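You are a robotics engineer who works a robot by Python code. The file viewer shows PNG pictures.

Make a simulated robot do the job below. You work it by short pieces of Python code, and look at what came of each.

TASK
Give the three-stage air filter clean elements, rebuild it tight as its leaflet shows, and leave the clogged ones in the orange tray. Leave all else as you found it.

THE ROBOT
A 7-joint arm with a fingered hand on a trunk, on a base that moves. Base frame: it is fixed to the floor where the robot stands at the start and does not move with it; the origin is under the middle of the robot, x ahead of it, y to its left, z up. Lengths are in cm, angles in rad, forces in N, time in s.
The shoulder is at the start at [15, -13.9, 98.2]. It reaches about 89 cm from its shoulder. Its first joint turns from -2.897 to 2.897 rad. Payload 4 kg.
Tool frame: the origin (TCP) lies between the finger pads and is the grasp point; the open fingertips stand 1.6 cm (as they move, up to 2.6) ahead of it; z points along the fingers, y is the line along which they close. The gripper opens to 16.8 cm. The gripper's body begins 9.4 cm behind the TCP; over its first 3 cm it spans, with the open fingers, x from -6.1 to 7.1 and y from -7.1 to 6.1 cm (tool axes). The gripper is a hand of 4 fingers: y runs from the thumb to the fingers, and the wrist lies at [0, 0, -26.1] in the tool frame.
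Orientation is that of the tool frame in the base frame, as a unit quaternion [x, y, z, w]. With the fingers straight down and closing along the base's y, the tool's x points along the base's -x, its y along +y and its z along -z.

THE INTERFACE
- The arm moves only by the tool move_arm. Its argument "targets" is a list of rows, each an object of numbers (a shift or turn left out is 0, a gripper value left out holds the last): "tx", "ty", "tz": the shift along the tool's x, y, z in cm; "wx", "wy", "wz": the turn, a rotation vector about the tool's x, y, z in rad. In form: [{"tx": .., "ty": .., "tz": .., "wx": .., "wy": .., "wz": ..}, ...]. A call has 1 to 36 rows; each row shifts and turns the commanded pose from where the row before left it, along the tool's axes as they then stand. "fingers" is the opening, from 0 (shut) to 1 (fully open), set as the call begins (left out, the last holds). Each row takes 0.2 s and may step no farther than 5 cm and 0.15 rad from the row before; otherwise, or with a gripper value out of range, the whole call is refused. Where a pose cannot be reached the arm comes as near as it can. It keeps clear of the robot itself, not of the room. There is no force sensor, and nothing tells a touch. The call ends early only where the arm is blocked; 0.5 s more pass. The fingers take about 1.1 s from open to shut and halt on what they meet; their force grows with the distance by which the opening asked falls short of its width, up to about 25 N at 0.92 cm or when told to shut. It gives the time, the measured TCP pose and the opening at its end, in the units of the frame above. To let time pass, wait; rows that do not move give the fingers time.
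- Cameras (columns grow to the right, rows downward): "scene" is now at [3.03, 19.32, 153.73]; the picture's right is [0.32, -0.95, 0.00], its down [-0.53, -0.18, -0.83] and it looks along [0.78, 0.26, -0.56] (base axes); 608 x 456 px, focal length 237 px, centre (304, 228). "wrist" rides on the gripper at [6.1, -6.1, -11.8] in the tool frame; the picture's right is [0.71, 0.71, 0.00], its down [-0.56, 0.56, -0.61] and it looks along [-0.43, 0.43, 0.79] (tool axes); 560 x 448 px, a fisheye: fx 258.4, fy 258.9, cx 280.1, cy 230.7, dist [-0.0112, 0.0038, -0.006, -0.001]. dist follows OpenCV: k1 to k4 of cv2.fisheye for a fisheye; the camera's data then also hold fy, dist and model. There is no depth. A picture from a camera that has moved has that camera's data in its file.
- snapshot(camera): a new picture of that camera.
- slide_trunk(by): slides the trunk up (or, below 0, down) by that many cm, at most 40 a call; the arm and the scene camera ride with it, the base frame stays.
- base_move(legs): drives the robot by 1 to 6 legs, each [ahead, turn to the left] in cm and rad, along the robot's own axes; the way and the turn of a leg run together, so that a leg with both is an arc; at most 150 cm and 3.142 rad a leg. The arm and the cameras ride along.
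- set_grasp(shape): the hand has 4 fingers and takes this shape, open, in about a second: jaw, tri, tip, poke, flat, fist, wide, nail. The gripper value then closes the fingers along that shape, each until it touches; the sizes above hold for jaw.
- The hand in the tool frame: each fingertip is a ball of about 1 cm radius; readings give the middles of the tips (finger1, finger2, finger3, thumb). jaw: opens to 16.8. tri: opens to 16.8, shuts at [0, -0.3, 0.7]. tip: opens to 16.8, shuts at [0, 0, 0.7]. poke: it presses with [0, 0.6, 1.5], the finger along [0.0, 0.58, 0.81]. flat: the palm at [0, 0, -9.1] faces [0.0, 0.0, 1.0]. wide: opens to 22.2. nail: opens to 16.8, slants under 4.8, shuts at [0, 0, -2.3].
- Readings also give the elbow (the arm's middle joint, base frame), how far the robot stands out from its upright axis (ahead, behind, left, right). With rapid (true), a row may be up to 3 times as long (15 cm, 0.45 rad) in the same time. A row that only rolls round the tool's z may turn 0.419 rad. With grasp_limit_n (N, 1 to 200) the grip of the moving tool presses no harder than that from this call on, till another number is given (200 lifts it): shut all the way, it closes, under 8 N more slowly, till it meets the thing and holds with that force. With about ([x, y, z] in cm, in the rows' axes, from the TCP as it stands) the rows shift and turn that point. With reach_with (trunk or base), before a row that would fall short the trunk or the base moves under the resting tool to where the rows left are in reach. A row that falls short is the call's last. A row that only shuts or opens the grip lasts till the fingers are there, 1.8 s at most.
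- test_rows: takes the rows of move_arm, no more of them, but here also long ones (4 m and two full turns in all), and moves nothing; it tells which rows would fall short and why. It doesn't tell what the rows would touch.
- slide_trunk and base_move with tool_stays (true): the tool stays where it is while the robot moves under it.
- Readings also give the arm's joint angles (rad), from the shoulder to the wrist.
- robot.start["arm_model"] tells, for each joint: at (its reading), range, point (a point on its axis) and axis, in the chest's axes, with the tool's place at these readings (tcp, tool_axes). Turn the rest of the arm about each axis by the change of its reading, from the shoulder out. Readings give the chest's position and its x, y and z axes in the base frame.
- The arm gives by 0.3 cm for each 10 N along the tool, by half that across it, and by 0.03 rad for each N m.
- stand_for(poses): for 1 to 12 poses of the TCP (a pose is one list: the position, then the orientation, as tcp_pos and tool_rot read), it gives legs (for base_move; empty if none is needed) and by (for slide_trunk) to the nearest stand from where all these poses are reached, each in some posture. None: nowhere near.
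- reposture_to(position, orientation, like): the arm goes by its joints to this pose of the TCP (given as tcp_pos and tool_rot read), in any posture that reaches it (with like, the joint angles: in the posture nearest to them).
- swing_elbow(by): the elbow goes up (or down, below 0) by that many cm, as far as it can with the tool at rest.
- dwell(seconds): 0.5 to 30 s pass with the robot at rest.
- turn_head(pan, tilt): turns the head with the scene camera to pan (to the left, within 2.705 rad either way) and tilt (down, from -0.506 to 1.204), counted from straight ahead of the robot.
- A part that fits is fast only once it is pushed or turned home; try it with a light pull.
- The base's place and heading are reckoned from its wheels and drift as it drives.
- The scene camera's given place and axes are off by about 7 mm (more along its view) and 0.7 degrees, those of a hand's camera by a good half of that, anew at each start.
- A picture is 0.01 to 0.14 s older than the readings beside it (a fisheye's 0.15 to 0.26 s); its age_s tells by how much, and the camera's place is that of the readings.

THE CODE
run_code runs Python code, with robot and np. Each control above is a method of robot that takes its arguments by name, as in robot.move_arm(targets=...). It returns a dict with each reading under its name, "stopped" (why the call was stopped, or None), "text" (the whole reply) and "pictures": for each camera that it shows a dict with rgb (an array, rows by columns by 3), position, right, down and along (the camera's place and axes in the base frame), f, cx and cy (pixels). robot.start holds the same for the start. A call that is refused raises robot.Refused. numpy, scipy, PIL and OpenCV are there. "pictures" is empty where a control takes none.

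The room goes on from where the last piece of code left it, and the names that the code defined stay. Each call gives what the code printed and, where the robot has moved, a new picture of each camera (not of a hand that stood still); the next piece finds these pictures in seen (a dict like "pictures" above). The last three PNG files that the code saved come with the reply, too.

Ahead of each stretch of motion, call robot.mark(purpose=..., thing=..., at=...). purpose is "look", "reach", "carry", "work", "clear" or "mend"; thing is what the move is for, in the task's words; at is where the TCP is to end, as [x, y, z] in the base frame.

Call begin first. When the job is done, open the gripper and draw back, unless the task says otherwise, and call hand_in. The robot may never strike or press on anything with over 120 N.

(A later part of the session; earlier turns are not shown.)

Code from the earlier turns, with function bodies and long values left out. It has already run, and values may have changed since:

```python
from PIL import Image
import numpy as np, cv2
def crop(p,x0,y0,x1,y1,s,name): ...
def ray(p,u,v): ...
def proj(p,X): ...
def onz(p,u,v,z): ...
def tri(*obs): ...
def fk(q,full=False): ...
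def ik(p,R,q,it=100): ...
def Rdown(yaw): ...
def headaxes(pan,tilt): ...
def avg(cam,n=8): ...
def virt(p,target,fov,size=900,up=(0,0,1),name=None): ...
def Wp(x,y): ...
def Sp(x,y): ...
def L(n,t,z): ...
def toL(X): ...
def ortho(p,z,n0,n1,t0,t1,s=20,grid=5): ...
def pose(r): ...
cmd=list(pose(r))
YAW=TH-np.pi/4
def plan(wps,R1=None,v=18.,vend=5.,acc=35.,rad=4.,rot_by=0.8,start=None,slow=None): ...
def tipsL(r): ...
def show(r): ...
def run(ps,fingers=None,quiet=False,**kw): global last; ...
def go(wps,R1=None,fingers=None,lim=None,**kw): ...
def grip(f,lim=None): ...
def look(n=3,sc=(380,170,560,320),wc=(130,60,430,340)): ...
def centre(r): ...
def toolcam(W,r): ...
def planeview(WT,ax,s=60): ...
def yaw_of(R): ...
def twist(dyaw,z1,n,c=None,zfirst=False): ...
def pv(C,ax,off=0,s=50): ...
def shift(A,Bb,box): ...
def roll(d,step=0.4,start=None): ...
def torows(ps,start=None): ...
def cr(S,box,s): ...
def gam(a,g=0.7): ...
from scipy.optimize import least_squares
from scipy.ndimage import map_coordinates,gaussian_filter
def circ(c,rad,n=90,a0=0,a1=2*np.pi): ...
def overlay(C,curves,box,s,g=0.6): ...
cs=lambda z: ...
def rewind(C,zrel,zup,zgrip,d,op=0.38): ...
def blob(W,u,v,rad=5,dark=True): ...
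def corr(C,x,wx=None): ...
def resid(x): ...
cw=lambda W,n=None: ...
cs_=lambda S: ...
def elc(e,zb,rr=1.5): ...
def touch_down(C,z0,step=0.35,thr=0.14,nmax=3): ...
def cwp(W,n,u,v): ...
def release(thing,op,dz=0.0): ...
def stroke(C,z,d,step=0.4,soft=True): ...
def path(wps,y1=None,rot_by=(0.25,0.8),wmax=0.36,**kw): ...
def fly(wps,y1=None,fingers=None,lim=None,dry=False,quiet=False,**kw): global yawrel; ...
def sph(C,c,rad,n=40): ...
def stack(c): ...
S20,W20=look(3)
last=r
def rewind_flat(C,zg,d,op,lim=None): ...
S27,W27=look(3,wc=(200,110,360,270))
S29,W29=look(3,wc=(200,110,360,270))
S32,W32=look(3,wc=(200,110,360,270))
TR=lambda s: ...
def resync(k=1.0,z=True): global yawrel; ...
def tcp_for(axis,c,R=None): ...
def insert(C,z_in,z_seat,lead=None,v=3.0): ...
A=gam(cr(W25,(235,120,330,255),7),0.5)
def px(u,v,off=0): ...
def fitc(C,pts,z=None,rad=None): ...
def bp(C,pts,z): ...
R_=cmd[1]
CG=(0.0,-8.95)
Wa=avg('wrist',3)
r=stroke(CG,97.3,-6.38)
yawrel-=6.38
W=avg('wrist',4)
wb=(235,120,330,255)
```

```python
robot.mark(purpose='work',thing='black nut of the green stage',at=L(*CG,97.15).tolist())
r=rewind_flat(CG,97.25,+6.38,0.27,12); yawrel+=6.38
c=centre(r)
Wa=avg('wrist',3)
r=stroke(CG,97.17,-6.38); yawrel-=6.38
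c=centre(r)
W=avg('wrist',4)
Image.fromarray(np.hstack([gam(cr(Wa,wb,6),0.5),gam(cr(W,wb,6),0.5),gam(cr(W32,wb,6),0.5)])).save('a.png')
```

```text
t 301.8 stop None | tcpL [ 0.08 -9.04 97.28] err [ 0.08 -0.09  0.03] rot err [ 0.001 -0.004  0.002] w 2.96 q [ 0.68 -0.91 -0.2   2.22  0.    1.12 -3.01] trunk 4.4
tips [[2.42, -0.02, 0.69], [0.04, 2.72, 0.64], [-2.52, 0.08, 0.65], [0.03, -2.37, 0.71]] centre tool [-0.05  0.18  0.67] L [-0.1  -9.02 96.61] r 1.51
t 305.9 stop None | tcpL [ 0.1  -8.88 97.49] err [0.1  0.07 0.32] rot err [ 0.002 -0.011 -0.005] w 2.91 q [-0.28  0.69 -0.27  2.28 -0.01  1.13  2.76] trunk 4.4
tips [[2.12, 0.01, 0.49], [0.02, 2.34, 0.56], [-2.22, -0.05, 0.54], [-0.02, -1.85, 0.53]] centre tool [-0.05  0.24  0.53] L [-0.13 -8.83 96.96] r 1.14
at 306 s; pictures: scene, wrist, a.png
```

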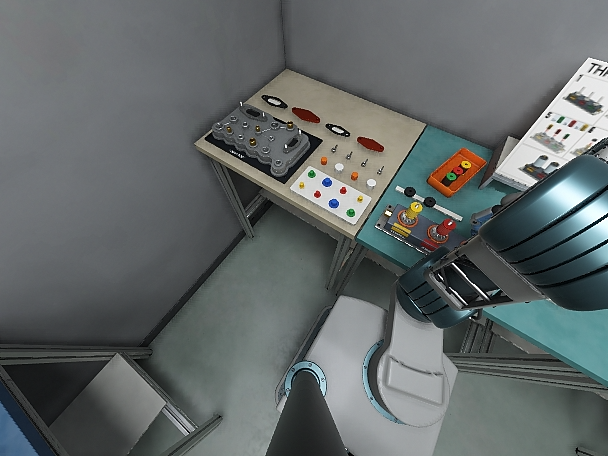

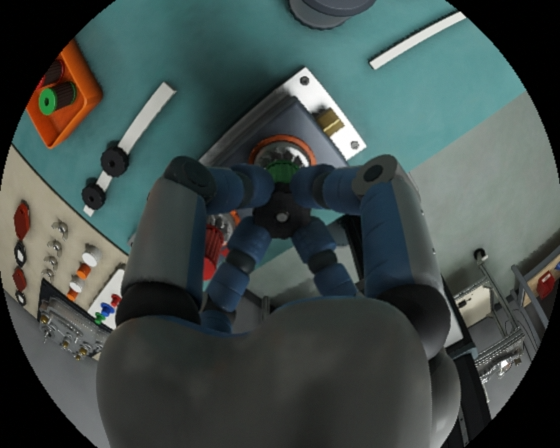

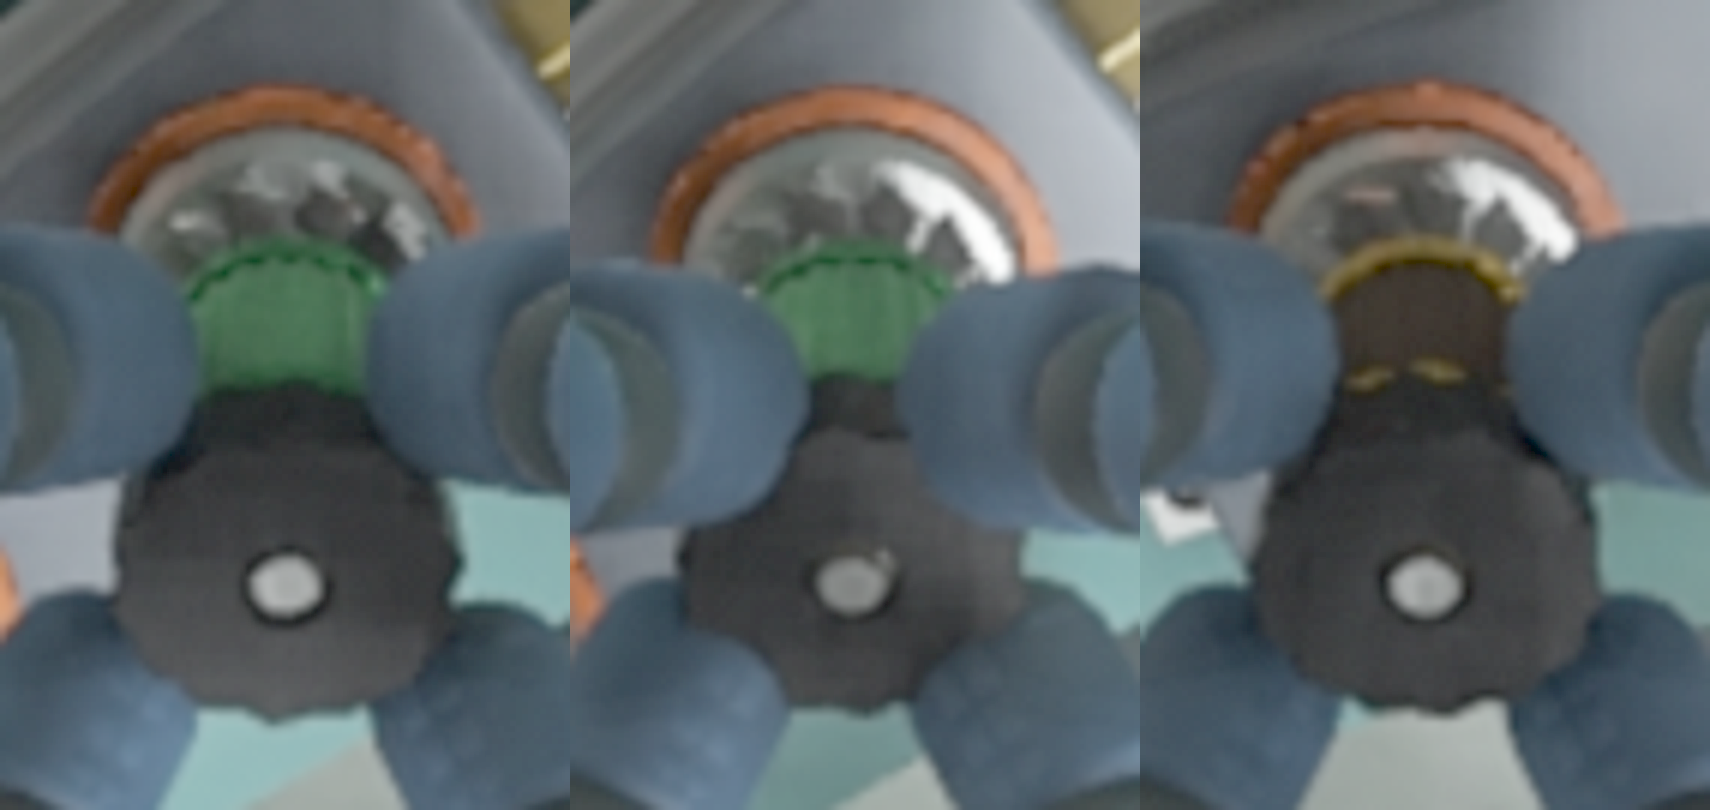

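```python
robot.mark(purpose='work',thing='black nut of the green stage',at=L(*CG,96.95).tolist())
p0=L(*CG,97.4); ps=[(p0,cmd[1]),(p0,cmd[1])]+roll(1.6,start=(p0,cmd[1]))
ps[-2]=(L(*CG,97.2),ps[-2][1]); ps[-1]=(L(*CG,96.95),ps[-1][1])
run(ps,0.27,quiet=True); yawrel+=1.6
r=grip(0.0,14); c=centre(r)
Wa=avg('wrist',4)
r=run(roll(-0.26,step=0.13)+[(cmd[0],Rdown(YAW+yawrel-0.26))]); yawrel-=0.26; c=centre(r)
W=avg('wrist',4)
Image.fromarray(np.hstack([gam(cr(Wa,wb,8),0.5),gam(cr(W,wb,8),0.5)])).save('a.png')
```

```text
Traceback (most recent call last):
  File "code86", line 5, in <module>
    run(ps,0.27,quiet=True); yawrel+=1.6
    ~~~^^^^^^^^^^^^^^^^^^^^
  File "code10", line 48, in run
    r=robot.move_arm(targets=rows,**kw)
Refused: row 5 steps farther than a row can; nothing moved
at 306 s; pictures: scene, wrist
```

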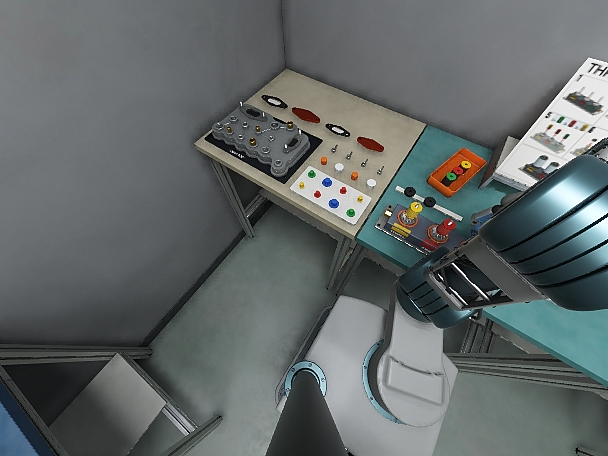

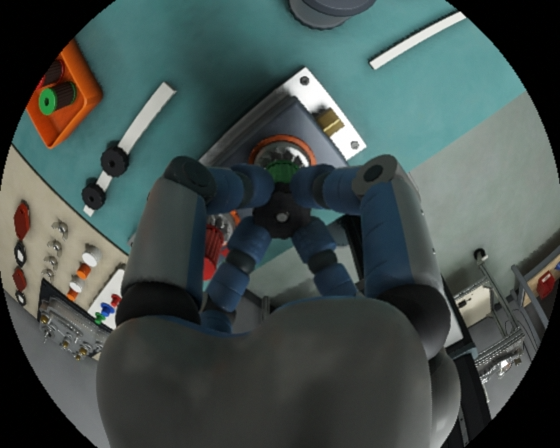

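```python
p0=L(*CG,97.3); ps=[(p0,cmd[1]),(p0,cmd[1])]+roll(1.6,start=(p0,cmd[1]))
ps+=[(L(*CG,96.95),ps[-1][1])]
run(ps,0.27,quiet=True); yawrel+=1.6
r=grip(0.0,14); c=centre(r)
Wa=avg('wrist',4)
r=run(roll(-0.26,step=0.13)+[(cmd[0],Rdown(YAW+yawrel-0.26))]); yawrel-=0.26; c=centre(r)
W=avg('wrist',4)
Image.fromarray(np.hstack([gam(cr(Wa,wb,8),0.5),gam(cr(W,wb,8),0.5)])).save('a.png')
```

```text
t 309.1 stop None | tcpL [ 0.38 -9.03 97.33] err [ 0.38 -0.08  0.38] rot err [-0.002 -0.002  0.004] w 2.96 q [-0.04  0.27 -0.34  2.34  0.01  1.14  1.3 ] trunk 4.4
tips [[1.69, 0.04, 0.35], [0.0, 1.98, 0.46], [-2.38, -0.06, 0.7], [0.03, -2.14, 0.57]] centre tool [-0.34 -0.08  0.52] L [ 0.04 -8.96 96.81] r 1.06
t 309.9 stop None | tcpL [ 0.28 -9.21 97.29] err [ 0.28 -0.26  0.34] rot err [-0.    -0.008  0.003] w 2.96 q [-0.08  0.35 -0.33  2.34 -0.    1.13  1.54] trunk 4.4
tips [[1.69, 0.04, 0.35], [0.0, 1.98, 0.46], [-2.46, 0.02, 0.67], [0.03, -2.14, 0.57]] centre tool [-0.38 -0.08  0.51] L [-0.07 -9.05 96.77] r 1.09
at 310 s; pictures: scene, wrist, a.png
```

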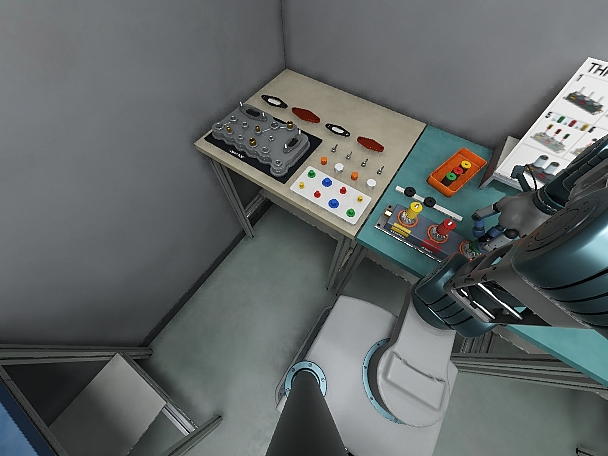

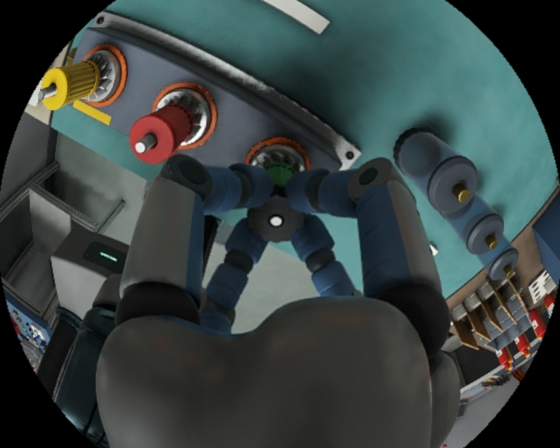

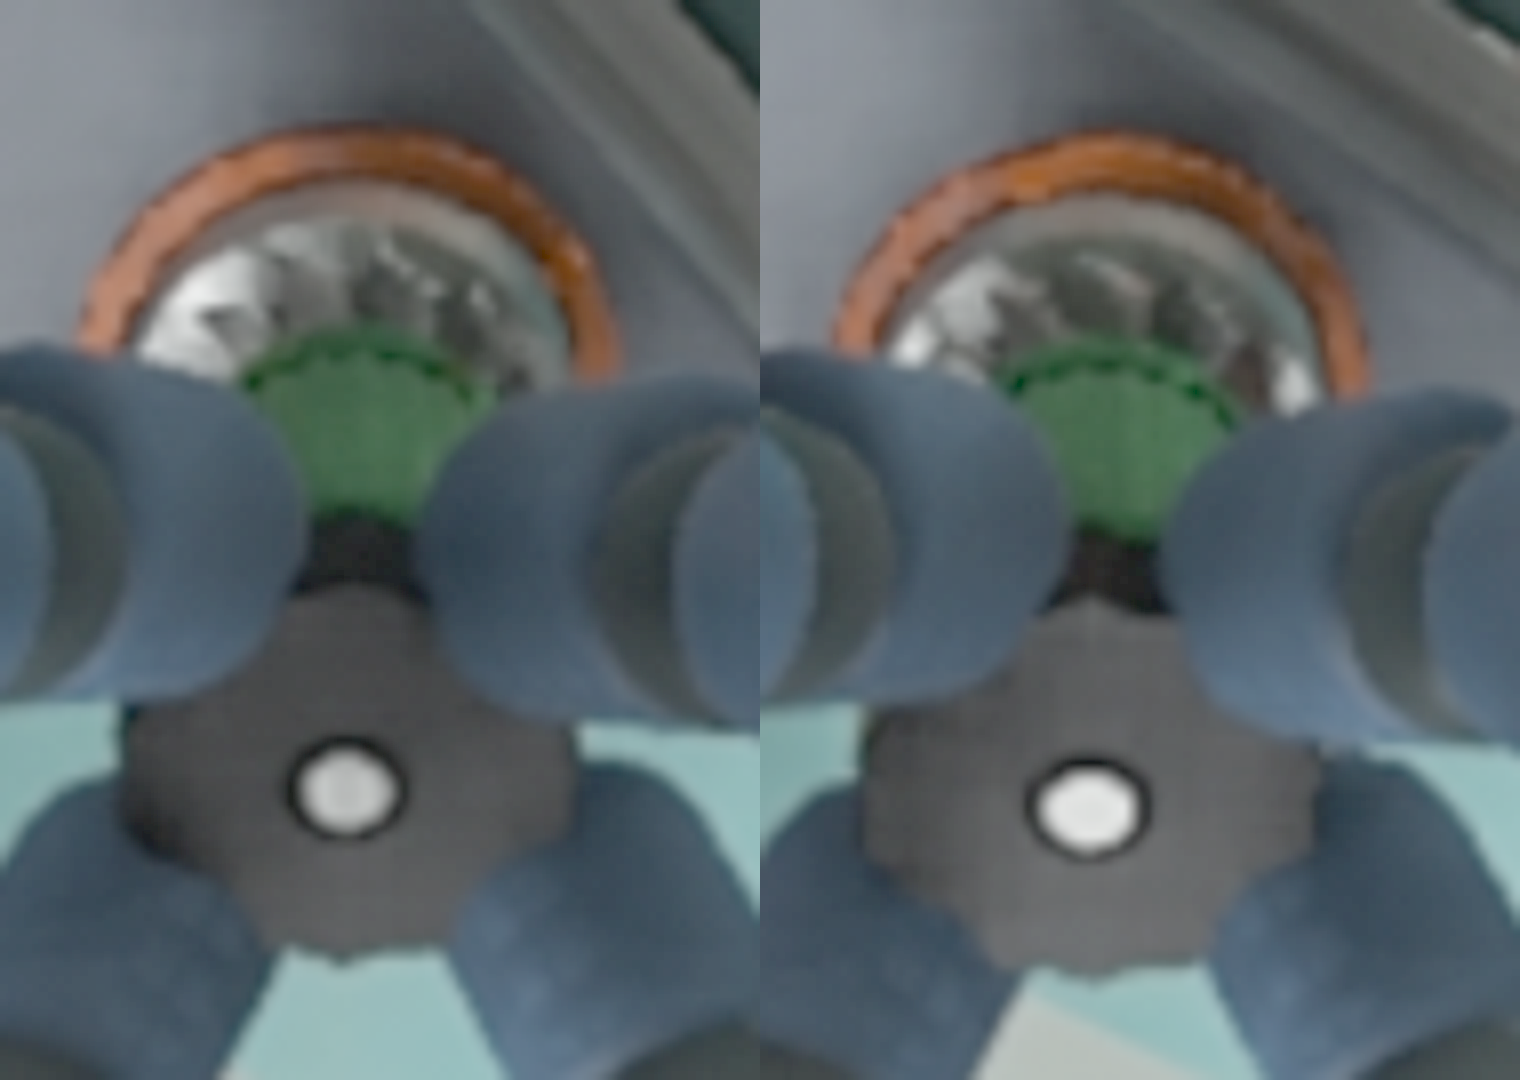

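```python
Wa=W
r=run(roll(-0.67,step=0.2)); yawrel-=0.67; c=centre(r)
W=avg('wrist',4)
def hole(X,c=None,s=24):
    g=X['rgb'].astype(float).mean(2); sub=g[205:232,268:296]; v,u=np.unravel_index(np.argmax(gaussian_filter(sub,2)),sub.shape); u+=268; v+=205
    return gam(cr(X,(u-12,v-12,u+13,v+13),s),0.5)
Image.fromarray(np.hstack([gam(cr(Wa,wb,8),0.5),gam(cr(W,wb,8),0.5)])).save('a.png')
Image.fromarray(np.hstack([hole(X,s=16) for X in (Wa,W,W29,W32)])).save('b.png')
```

```text
t 311.3 stop None | tcpL [ 0.18 -9.46 97.65] err [ 0.18 -0.51  0.7 ] rot err [ 0.004 -0.001 -0.002] w 3.01 q [-0.18  0.53 -0.3   2.3  -0.01  1.14  2.13] trunk 4.4
tips [[1.53, 0.01, 0.28], [-0.05, 1.95, 0.47], [-2.65, 0.05, 0.75], [0.03, -2.14, 0.57]] centre tool [-0.56 -0.11  0.52] L [-0.1  -8.96 97.13] r 1.11
at 311 s; pictures: scene, wrist, a.png, b.png
```

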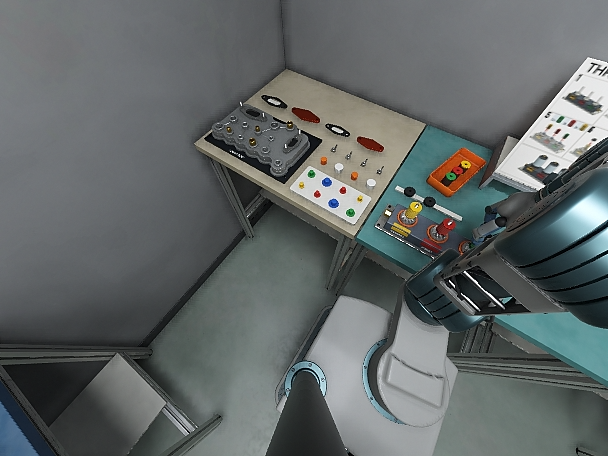

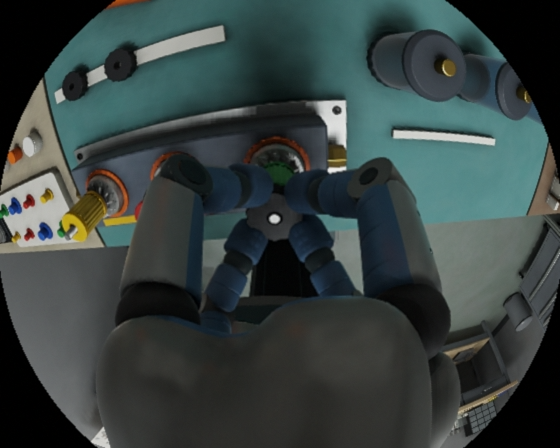

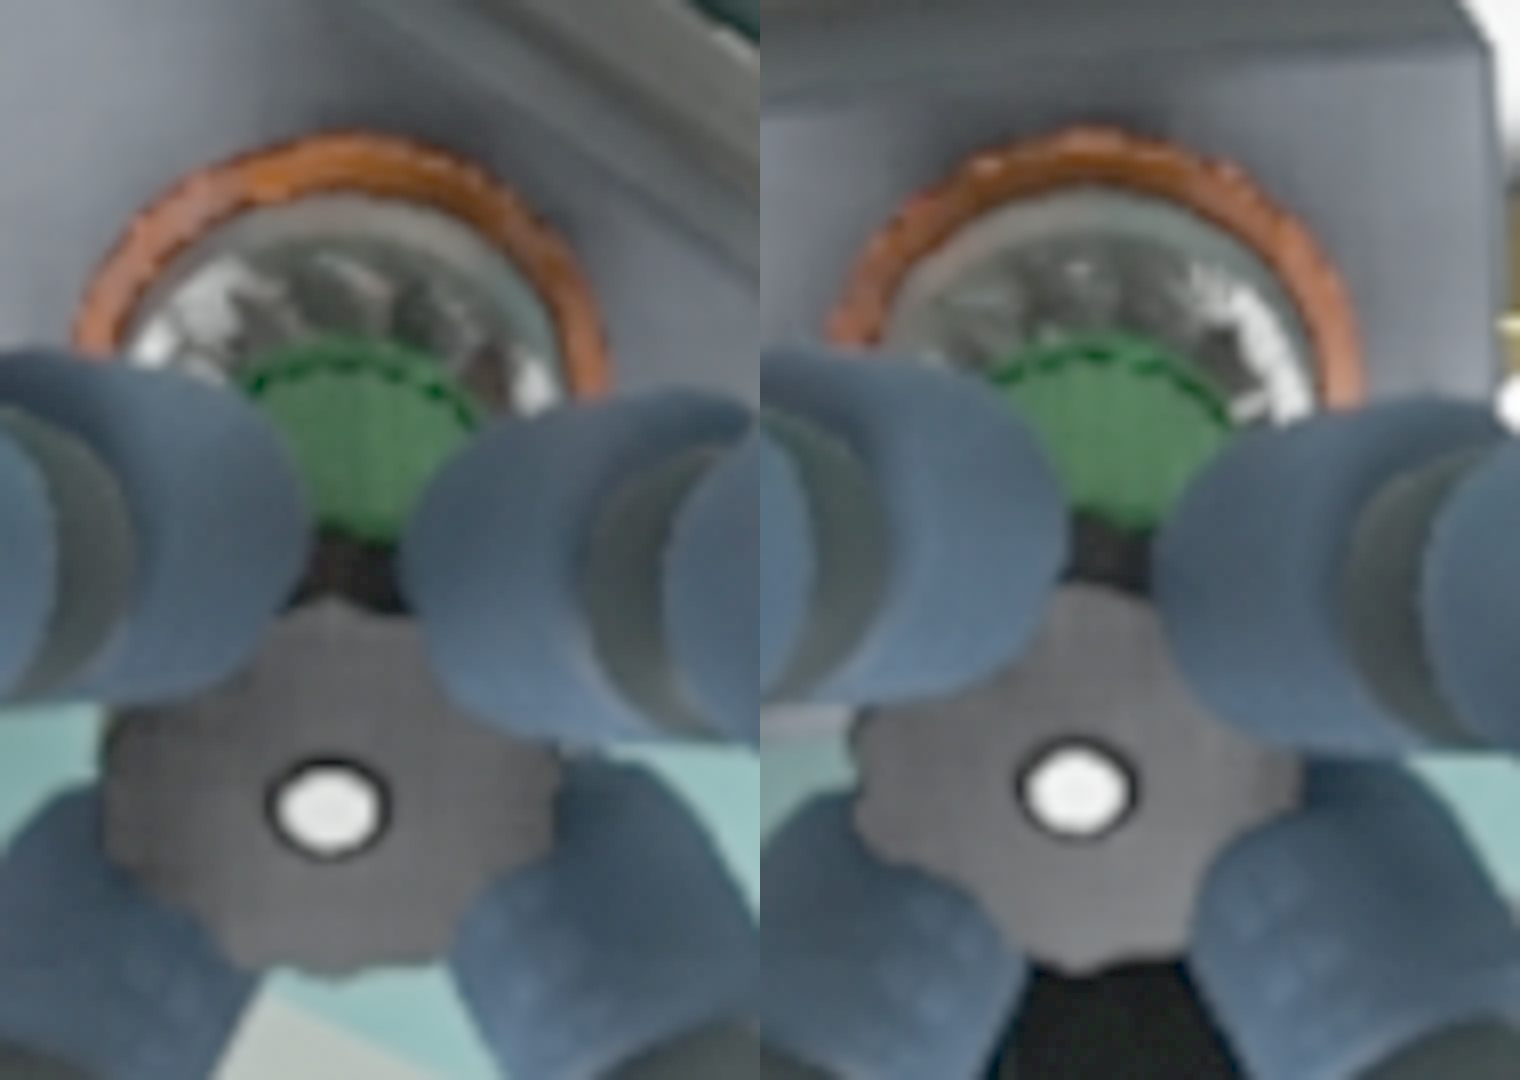

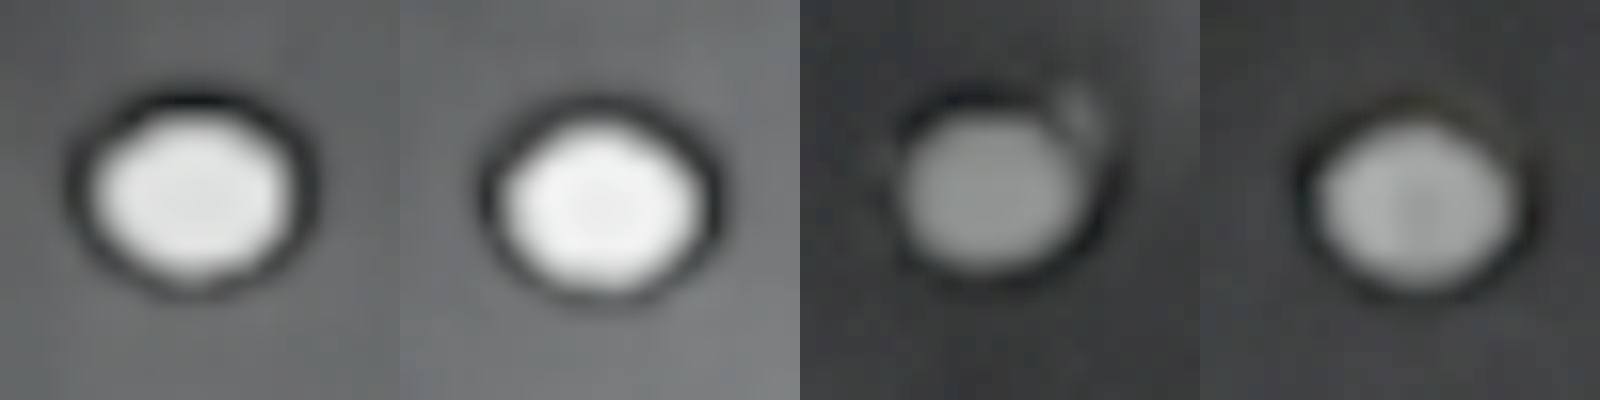

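```python
Wg1,Wg2=Wa,W
ims=[]
names=['W%d'%i for i in range(20,38)]
for nme in names:
    im=gam(cr(globals()[nme],(250,170,316,250),4),0.5).copy(); cv2.putText(im,nme+' %.2f'%(globals()[nme]['position'][2]-11.8),(3,18),0,0.6,(255,255,0),2); ims.append(im)
Image.fromarray(np.vstack([np.hstack(ims[i:i+6]) for i in (0,6,12)])).save('a.png')
```

```text
at 311 s; pictures: a.png
```

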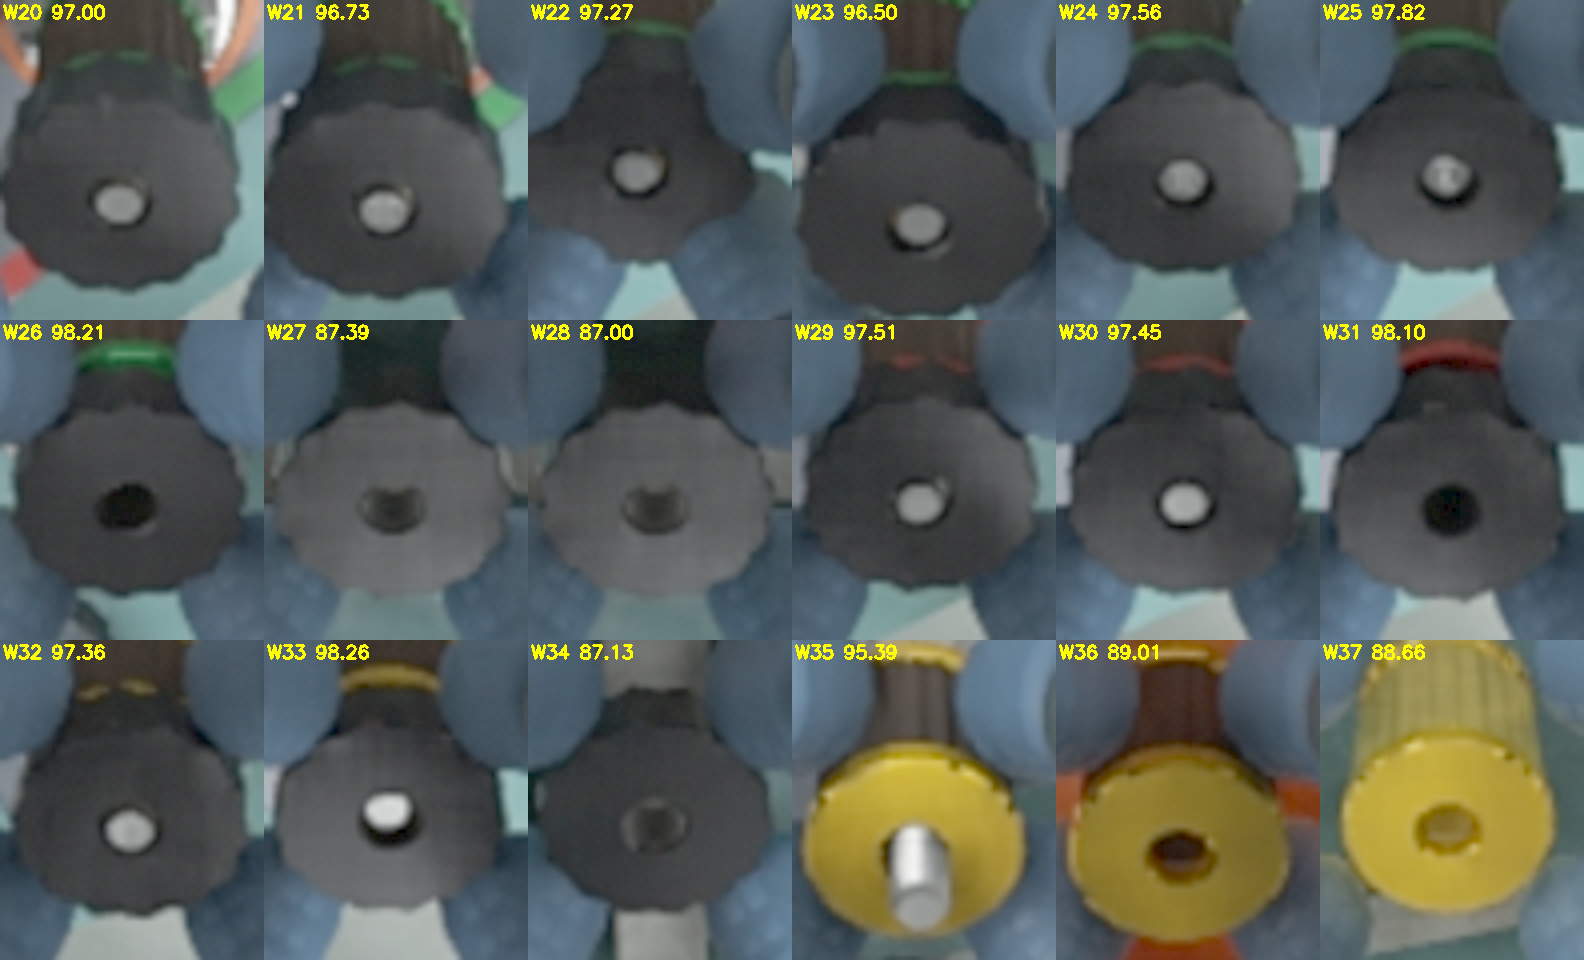

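```python
def studfit(X,verbose=False):
    g=X['rgb'].astype(float)@np.array([.3,.59,.11]); sub=g[203:236,268:296]; v,u=np.unravel_index(np.argmax(gaussian_filter(sub,2)),sub.shape); u+=268; v+=203
    P=g[v-11:v+12,u-12:u+13]; k=6
    yy,xx=np.mgrid[-11-.5+.5/k:11.5:1/k,-12-.5+.5/k:12.5:1/k]
    def model(p):
        su,sv,du,dv,rs,rh,bs,bh,bg,gx,gy,sig,a=p
        el=lambda cu,cv,r: np.clip((r-np.hypot(xx-cu,(yy-cv)/0.82))*k+.5,0,1)
        H=el(su-du,sv-dv,rh); St=el(su,sv,rs)
        im=(bg+gx*xx+gy*yy)*(1-H)+bh*H
        if dv>0:
            for f in (0.33,0.66,1): Sd=el(su,sv-dv*f,rs); im=im*(1-Sd)+bh*Sd
        im=im*(1-St)+bs*St
        b=gaussian_filter(im,abs(sig)*k,mode='nearest'); b=b+a*(b-gaussian_filter(b,1.3*k,mode='nearest'))
        return b.reshape(23,k,25,k).mean((1,3))
    m=np.hypot(*np.mgrid[-11:12,-12:13])<11
    s=least_squares(lambda p:(model(p)-P)[m],[0,0,0,0.1,5.5,7,P.max(),3,np.median(P),0,0,0.7,0.5],diff_step=1e-2,x_scale=[1,1,1,1,1,1,20,10,10,1,1,.3,.5],jac=lambda p:np.stack([((model(p+e*h)-model(p-e*h))/(2*h))[m] for e,h in zip(np.eye(13),[.05]*6+[1,1,1,.1,.1,.03,.05])],1))
    return s.x,np.sqrt(np.mean(s.fun**2)),(u+s.x[0],v+s.x[1])
for nme in ['W20','W21','W22','W23','W24','W25','W29','W30','W32','W33','Wg1','Wg2']:
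    x,e,uv=studfit(globals()[nme]); print(nme,'du,dv',x[2:4].round(2),'r',x[4:6].round(2),'lev',x[6:9].round(0),'sig',x[11:].round(2),'rms',round(e,1),np.round(uv,1))
```

```text
W20 du,dv [ 3.77 -3.8 ] r [ 5.49 12.07] lev [73. 16. 20.] sig [0.91 1.29] rms 3.1 [279.4 220.5]
W21 du,dv [0.6  0.81] r [5.67 6.11] lev [80. -4. 20.] sig [1.   0.89] rms 5.2 [279.5 222.1]
W22 du,dv [-0.06 -0.53] r [5.64 6.02] lev [ 57. -44.  16.] sig [1.35 2.17] rms 2.9 [277.  212.9]
W23 du,dv [ 0.05 -0.41] r [5.88 6.71] lev [ 64. -18.  16.] sig [1.07 0.8 ] rms 3.6 [281.5 225.6]
W24 du,dv [-0.46 -1.21] r [5.34 7.88] lev [77. -0. 19.] sig [ 0.72 -0.45] rms 3.6 [281.4 214.3]
W25 du,dv [-0.54 -2.01] r [5.26 7.8 ] lev [81. -4. 21.] sig [ 0.65 -0.7 ] rms 6.2 [281.1 213.3]
W29 du,dv [-1.11 -0.98] r [5.3  5.21] lev [ 83. -19.  14.] sig [0.94 0.31] rms 3.7 [281.7 215.7]
W30 du,dv [ 0.11 -0.52] r [5.5  6.92] lev [100.  -7.  19.] sig [1.16 1.37] rms 2.9 [281.6 215.6]
W32 du,dv [16.54 -8.94] r [5.37 2.61] lev [97. 44. 17.] sig [1.06 1.66] rms 3.5 [282.  217.2]
W33 du,dv [0.77 2.21] r [4.96 7.42] lev [122.  42.  28.] sig [1.45 7.47] rms 7.7 [280.4 212.2]
Wg1 du,dv [0.03 0.67] r [5.53 8.17] lev [194.  12.  42.] sig [0.9  0.48] rms 4.4 [275.7 220.9]
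Wg2 du,dv [-0.15  0.59] r [5.54 7.98] lev [223.   8.  53.] sig [0.92 0.34] rms 4.6 [274.1 218.5]
at 311 s; pictures: none, as the robot has not moved
```

```python
def studfit(X,show_=False):
    g=X['rgb'].astype(float)@np.array([.3,.59,.11]); sub=g[203:236,268:296]; v,u=np.unravel_index(np.argmax(gaussian_filter(sub,2)),sub.shape); u+=268; v+=203
    P=g[v-11:v+12,u-12:u+13]; k=6
    yy,xx=np.mgrid[-11-.5+.5/k:11.5:1/k,-12-.5+.5/k:12.5:1/k]
    def model(p):
        su,sv,dv,rs,bs,bg,gx,gy=p; rh=rs*1.45; bh=0.2*bg
        el=lambda cu,cv,r: np.clip((r-np.hypot(xx-cu,(yy-cv)/0.82))*k+.5,0,1)
        H=el(su,sv-dv,rh); St=el(su,sv,rs)
        im=(bg+gx*xx+gy*yy)*(1-H)+bh*H
        if dv<0: St=St*H
        im=im*(1-St)+bs*St
        b=gaussian_filter(im,0.9*k,mode='nearest'); b=b+0.4*(b-gaussian_filter(b,1.3*k,mode='nearest'))
        return b.reshape(23,k,25,k).mean((1,3))
    m=np.hypot(*np.mgrid[-11:12,-12:13])<10.5
    s=least_squares(lambda p:(model(p)-P)[m],[0,0,0,5.5,P.max(),np.median(P),0,0],loss='soft_l1',f_scale=2,x_scale=[1,1,1,1,20,10,1,1],jac=lambda p:np.stack([((model(p+e*h)-model(p-e*h))/(2*h))[m] for e,h in zip(np.eye(8),[.05]*4+[1,1,.1,.1])],1))
    return s.x,np.sqrt(np.mean(s.fun**2)),(u+s.x[0],v+s.x[1])
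for nme in ['W20','W21','W22','W23','W24','W25','W29','W30','W32','W33','Wg1','Wg2']:
    x,e,uv=studfit(globals()[nme]); print(nme,'dv',x[2].round(2),'r',x[3].round(2),'lev',x[4:6].round(0),'rms',round(e,1),np.round(uv,1))
```

```text
W20 dv -0.39 r 5.68 lev [77. 21.] rms 4.5 [279.4 220.5]
W21 dv -0.18 r 5.79 lev [81. 20.] rms 6.5 [279.6 222.2]
W22 dv -0.65 r 5.44 lev [62. 16.] rms 3.7 [276.9 212.5]
W23 dv -1.05 r 5.66 lev [65. 16.] rms 4.5 [281.5 225.5]
W24 dv -1.54 r 5.37 lev [71. 19.] rms 4.1 [281.3 214.4]
W25 dv -2.03 r 5.32 lev [70. 19.] rms 7.1 [281.2 213.3]
W29 dv 0.02 r 5.35 lev [82. 14.] rms 5.0 [281.5 215.5]
W30 dv -0.64 r 5.37 lev [105.  19.] rms 3.1 [281.6 215.5]
W32 dv 0.04 r 5.56 lev [103.  18.] rms 3.9 [282.  217.3]
W33 dv -2.97 r 5.26 lev [174.  27.] rms 5.8 [280.4 211.9]
Wg1 dv 0.57 r 5.54 lev [196.  41.] rms 4.5 [275.7 220.9]
Wg2 dv 0.63 r 5.53 lev [222.  53.] rms 4.9 [274.1 218.5]
at 311 s; pictures: none, as the robot has not moved
```

```python
def polar(X,uv,r0=20,r1=36):
    a=np.radians(np.arange(0,360,0.5)); rr=np.arange(r0,r1,0.1)
    U=uv[0]+rr[:,None]*np.cos(a); V=uv[1]+0.82*rr[:,None]*np.sin(a)
    return np.stack([map_coordinates(X['rgb'][...,k].astype(float),[V,U],order=3) for k in range(3)],-1).clip(0,255).astype(np.uint8)
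ims=[gam(polar(Wg1,(275.7,220.3)),0.5),gam(polar(Wg2,(274.1,217.9)),0.5),gam(polar(W20,(279.4,220.)),0.5),gam(polar(W27,(281.5,216.5)),0.5)]
Image.fromarray(np.vstack(ims)).resize((1440,4*160*2)).save('a.png')
Image.fromarray(np.hstack([Wg1['rgb'],Wg2['rgb']])).resize((1680,672)).save('b.png')
for X in (Wg1,Wg2): print(X.get('age_s'), toL(X['position']))
W=avg('wrist',2); print(W.get('age_s'))
```

```text
0.225 [  7.52  -4.21 109.14]
0.219 [  8.91 -10.28 109.49]
0.219
at 311 s; pictures: a.png, b.png
```

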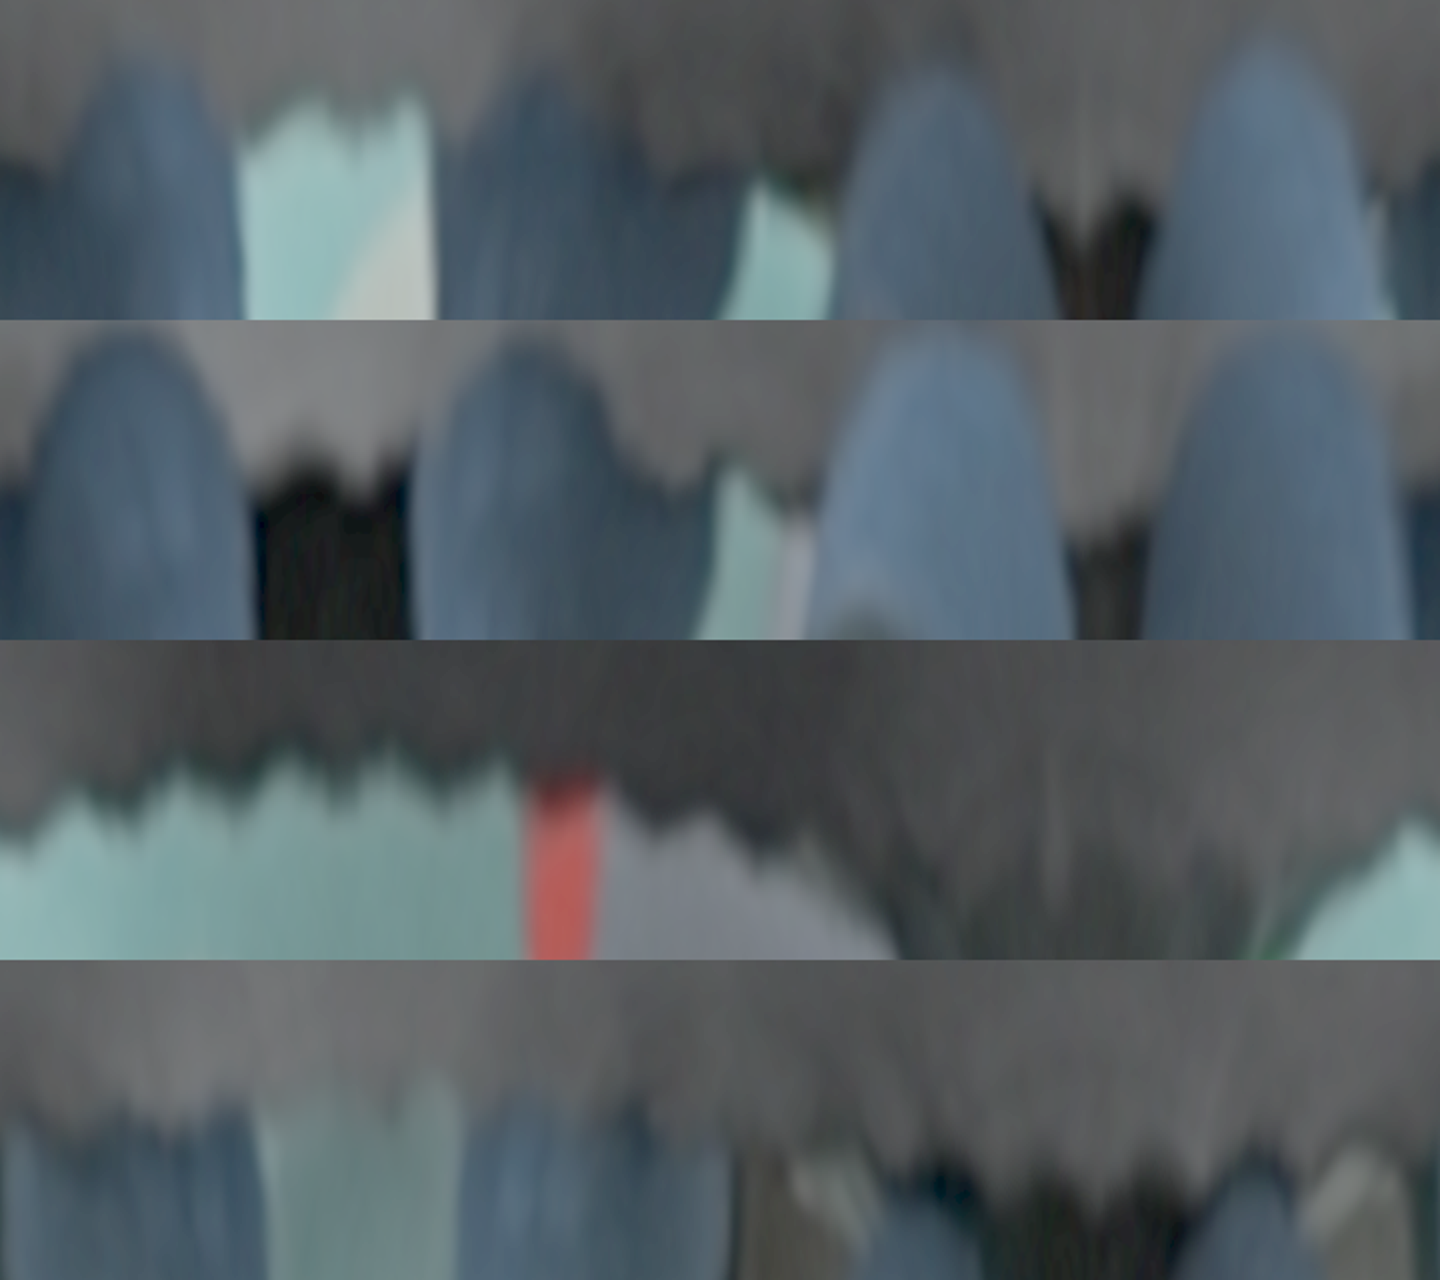

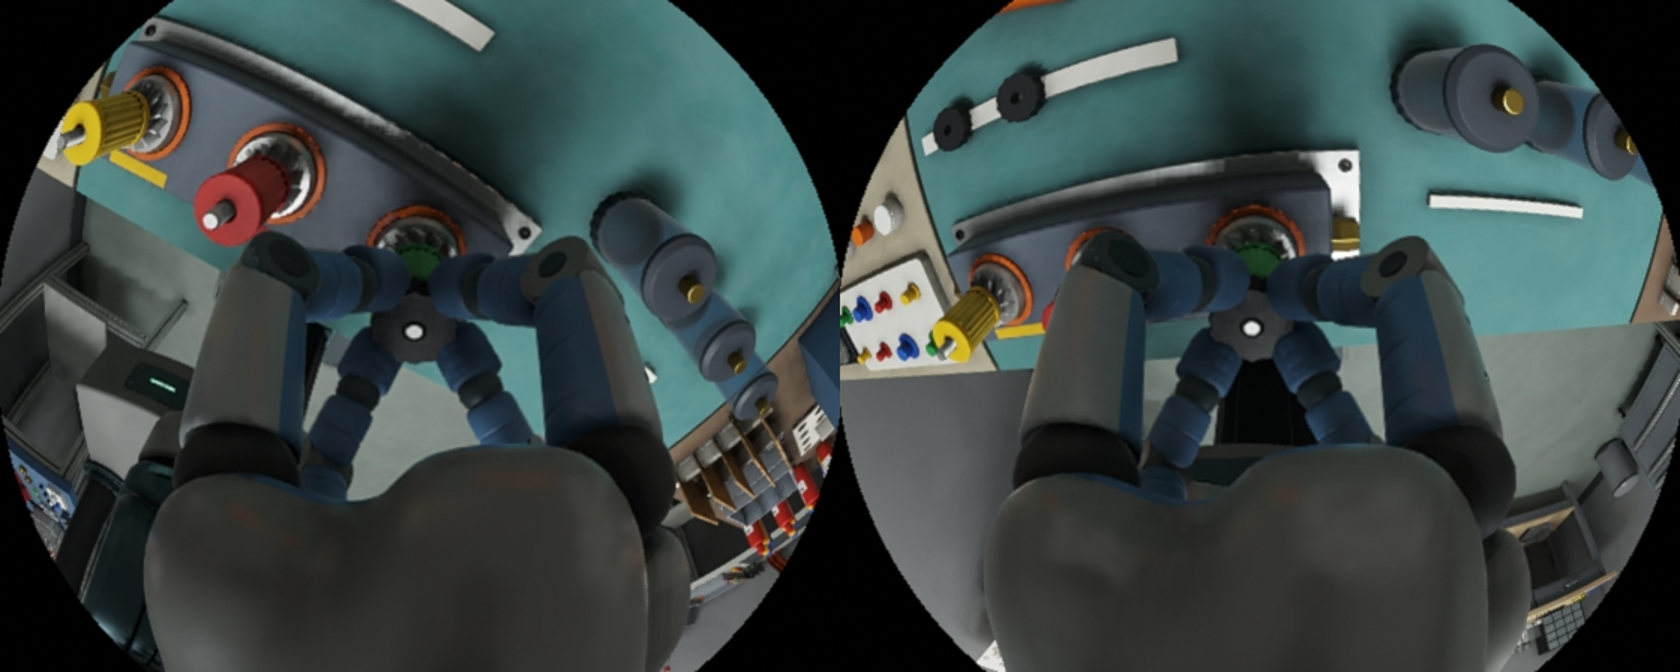

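```python
robot.mark(purpose='mend',thing='black nut of the green stage',at=L(*CG,97.05).tolist())
p0=L(*CG,97.35); d=2.48-yawrel
ps=[(p0,cmd[1]),(p0,cmd[1])]+roll(d,start=(p0,cmd[1])); ps+=[(L(*CG,97.05),ps[-1][1])]
run(ps,0.27,quiet=True); yawrel+=d
r=grip(0.0,9); c=centre(r)
def lobes(X):
    x,e,uv=studfit(X); return gam(polar(X,(uv[0],uv[1]-x[2])),0.5),x[2]
Wa=avg('wrist',4)
robot.mark(purpose='work',thing='black nut of the green stage',at=L(*CG,97.05).tolist())
r=run(roll(-1.57,step=0.32)); yawrel-=1.57; c=centre(r)
W=avg('wrist',4)
a,da=lobes(Wa); b,db=lobes(W); print(da,db)
Image.fromarray(np.vstack([a,b])).resize((1440,640)).save('b.png')
Image.fromarray(np.hstack([gam(cr(Wa,wb,7),0.5),gam(cr(W,wb,7),0.5)])).save('a.png')
```

```text
t 316.5 stop None | tcpL [ 0.19 -9.08 97.35] err [ 0.19 -0.13  0.3 ] rot err [ 0.001 -0.004  0.004] w 2.95 q [ 0.67 -0.9  -0.2   2.22  0.    1.12 -3.01] trunk 4.4
tips [[2.39, 0.06, 0.61], [0.06, 2.39, 0.61], [-2.32, -0.06, 0.63], [0.06, -2.04, 0.59]] centre tool [0.03 0.17 0.61] L [ 0.02 -9.13 96.74] r 1.29
t 318.0 stop None | tcpL [ 0.04 -9.53 97.53] err [ 0.04 -0.58  0.48] rot err [ 0.003 -0.006 -0.006] w 2.75 q [ 0.49 -0.61 -0.29  2.3  -0.    1.13 -1.54] trunk 4.4
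tips [[2.04, 0.02, 0.57], [0.05, 2.54, 0.76], [-2.0, -0.04, 0.56], [-0.05, -1.72, 0.48]] centre tool [0.01 0.42 0.59] L [-0.02 -9.11 96.94] r 1.1
0.2389154513722286 -1.3498670265052768
at 318 s; pictures: scene, wrist, b.png, a.png
```

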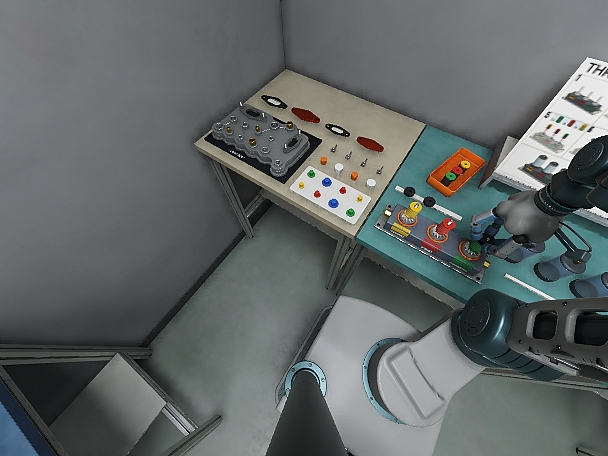

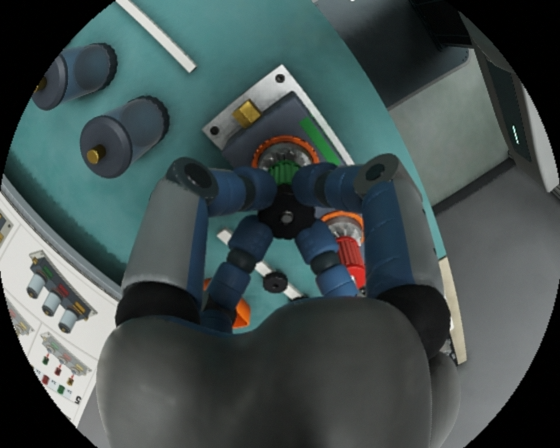

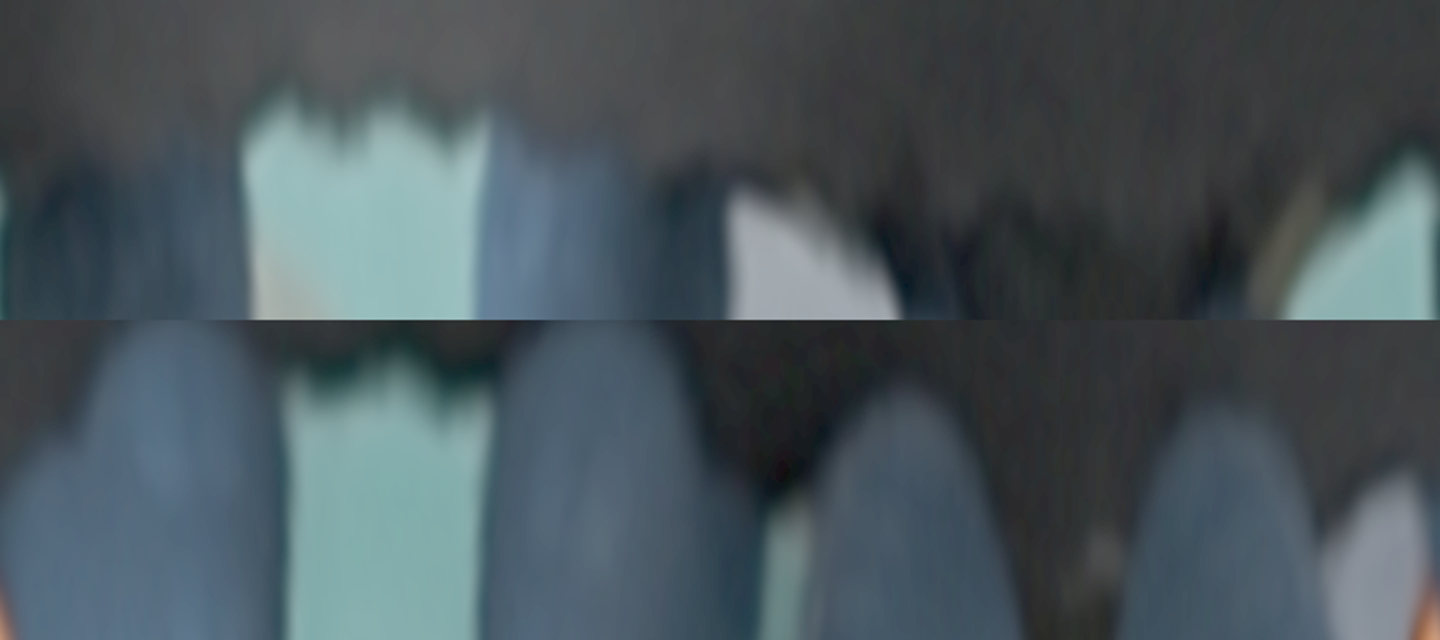

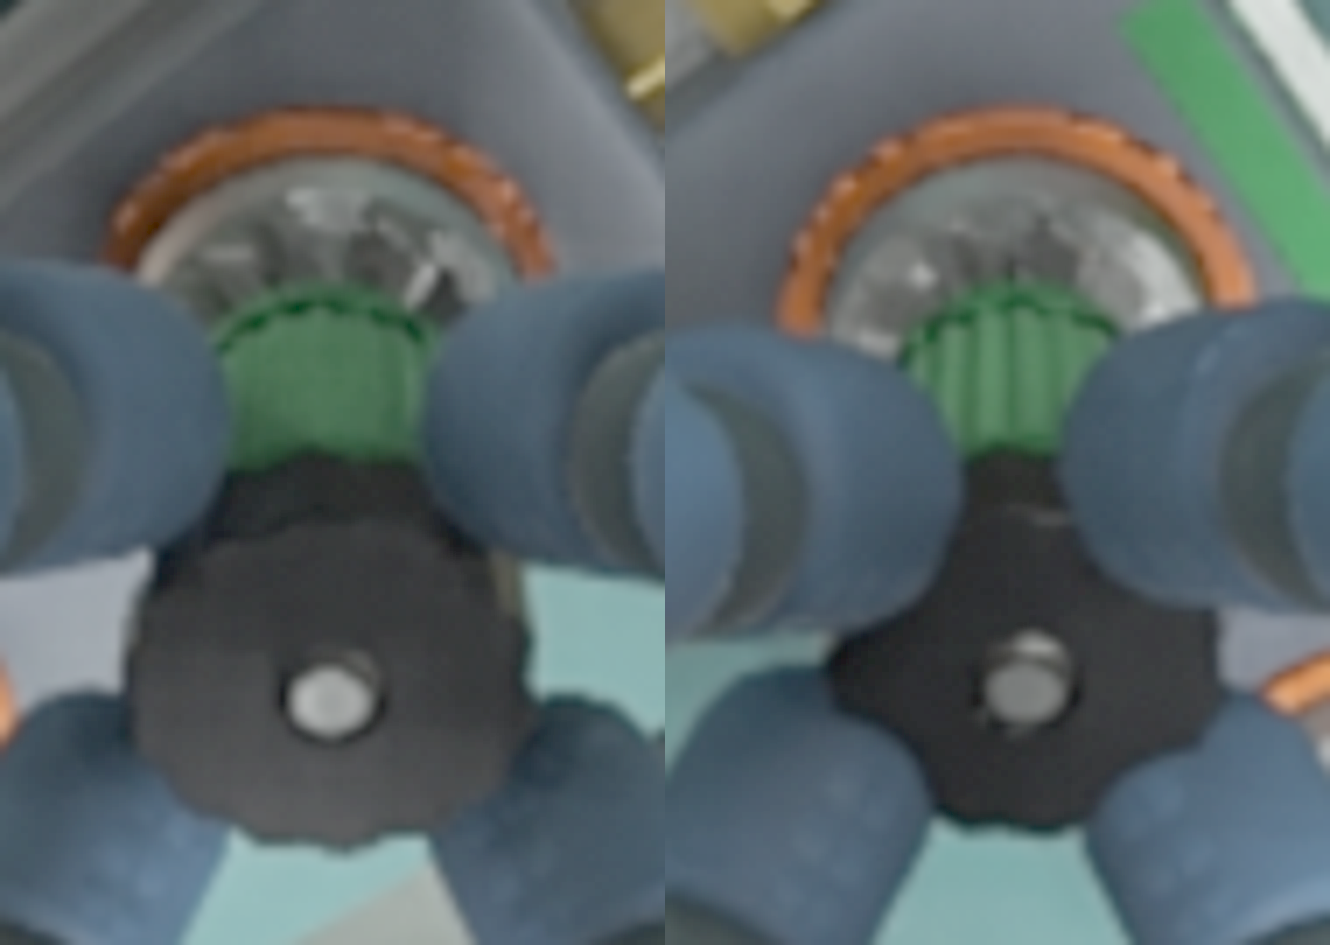

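```python
robot.mark(purpose='mend',thing='black nut of the green stage',at=L(*CG,96.8).tolist())
R_=cmd[1]
run([(L(*CG,97.3),R_),(L(*CG,97.3),R_),(L(*CG,97.05),R_),(L(*CG,96.8),R_)],0.26,quiet=True); print(last['fingertips'],last['grip_width']); show(last)
r=grip(0.165,12); c=centre(r)
Wa=avg('wrist',4)
Image.fromarray(gam(cr(Wa,wb,7),0.5)).save('a.png')
```

```text
[[3.17, -0.04, 0.73], [-0.01, 3.17, 0.73], [-3.14, -0.01, 0.62], [0.05, -3.15, 0.74]] 4.42
t 319.3 stop None | tcpL [ 0.07 -9.15 96.82] err [ 0.07 -0.2   0.02] rot err [ 0.003 -0.004  0.002] w 4.42 q [ 0.48 -0.61 -0.28  2.31 -0.    1.11 -1.54] trunk 4.4
t 320.6 stop None | tcpL [ 0.05 -9.39 97.51] err [ 0.05 -0.44  0.71] rot err [ 0.003 -0.01  -0.004] w 3.16 q [ 0.49 -0.6  -0.29  2.3  -0.    1.12 -1.54] trunk 4.4
tips [[2.1, 0.01, 0.3], [-0.02, 2.63, 0.55], [-2.0, 0.03, 0.37], [-0.02, -1.66, 0.3]] centre tool [0.05 0.49 0.38] L [-0.06 -8.91 97.13] r 1.12
at 321 s; pictures: scene, wrist, a.png
```

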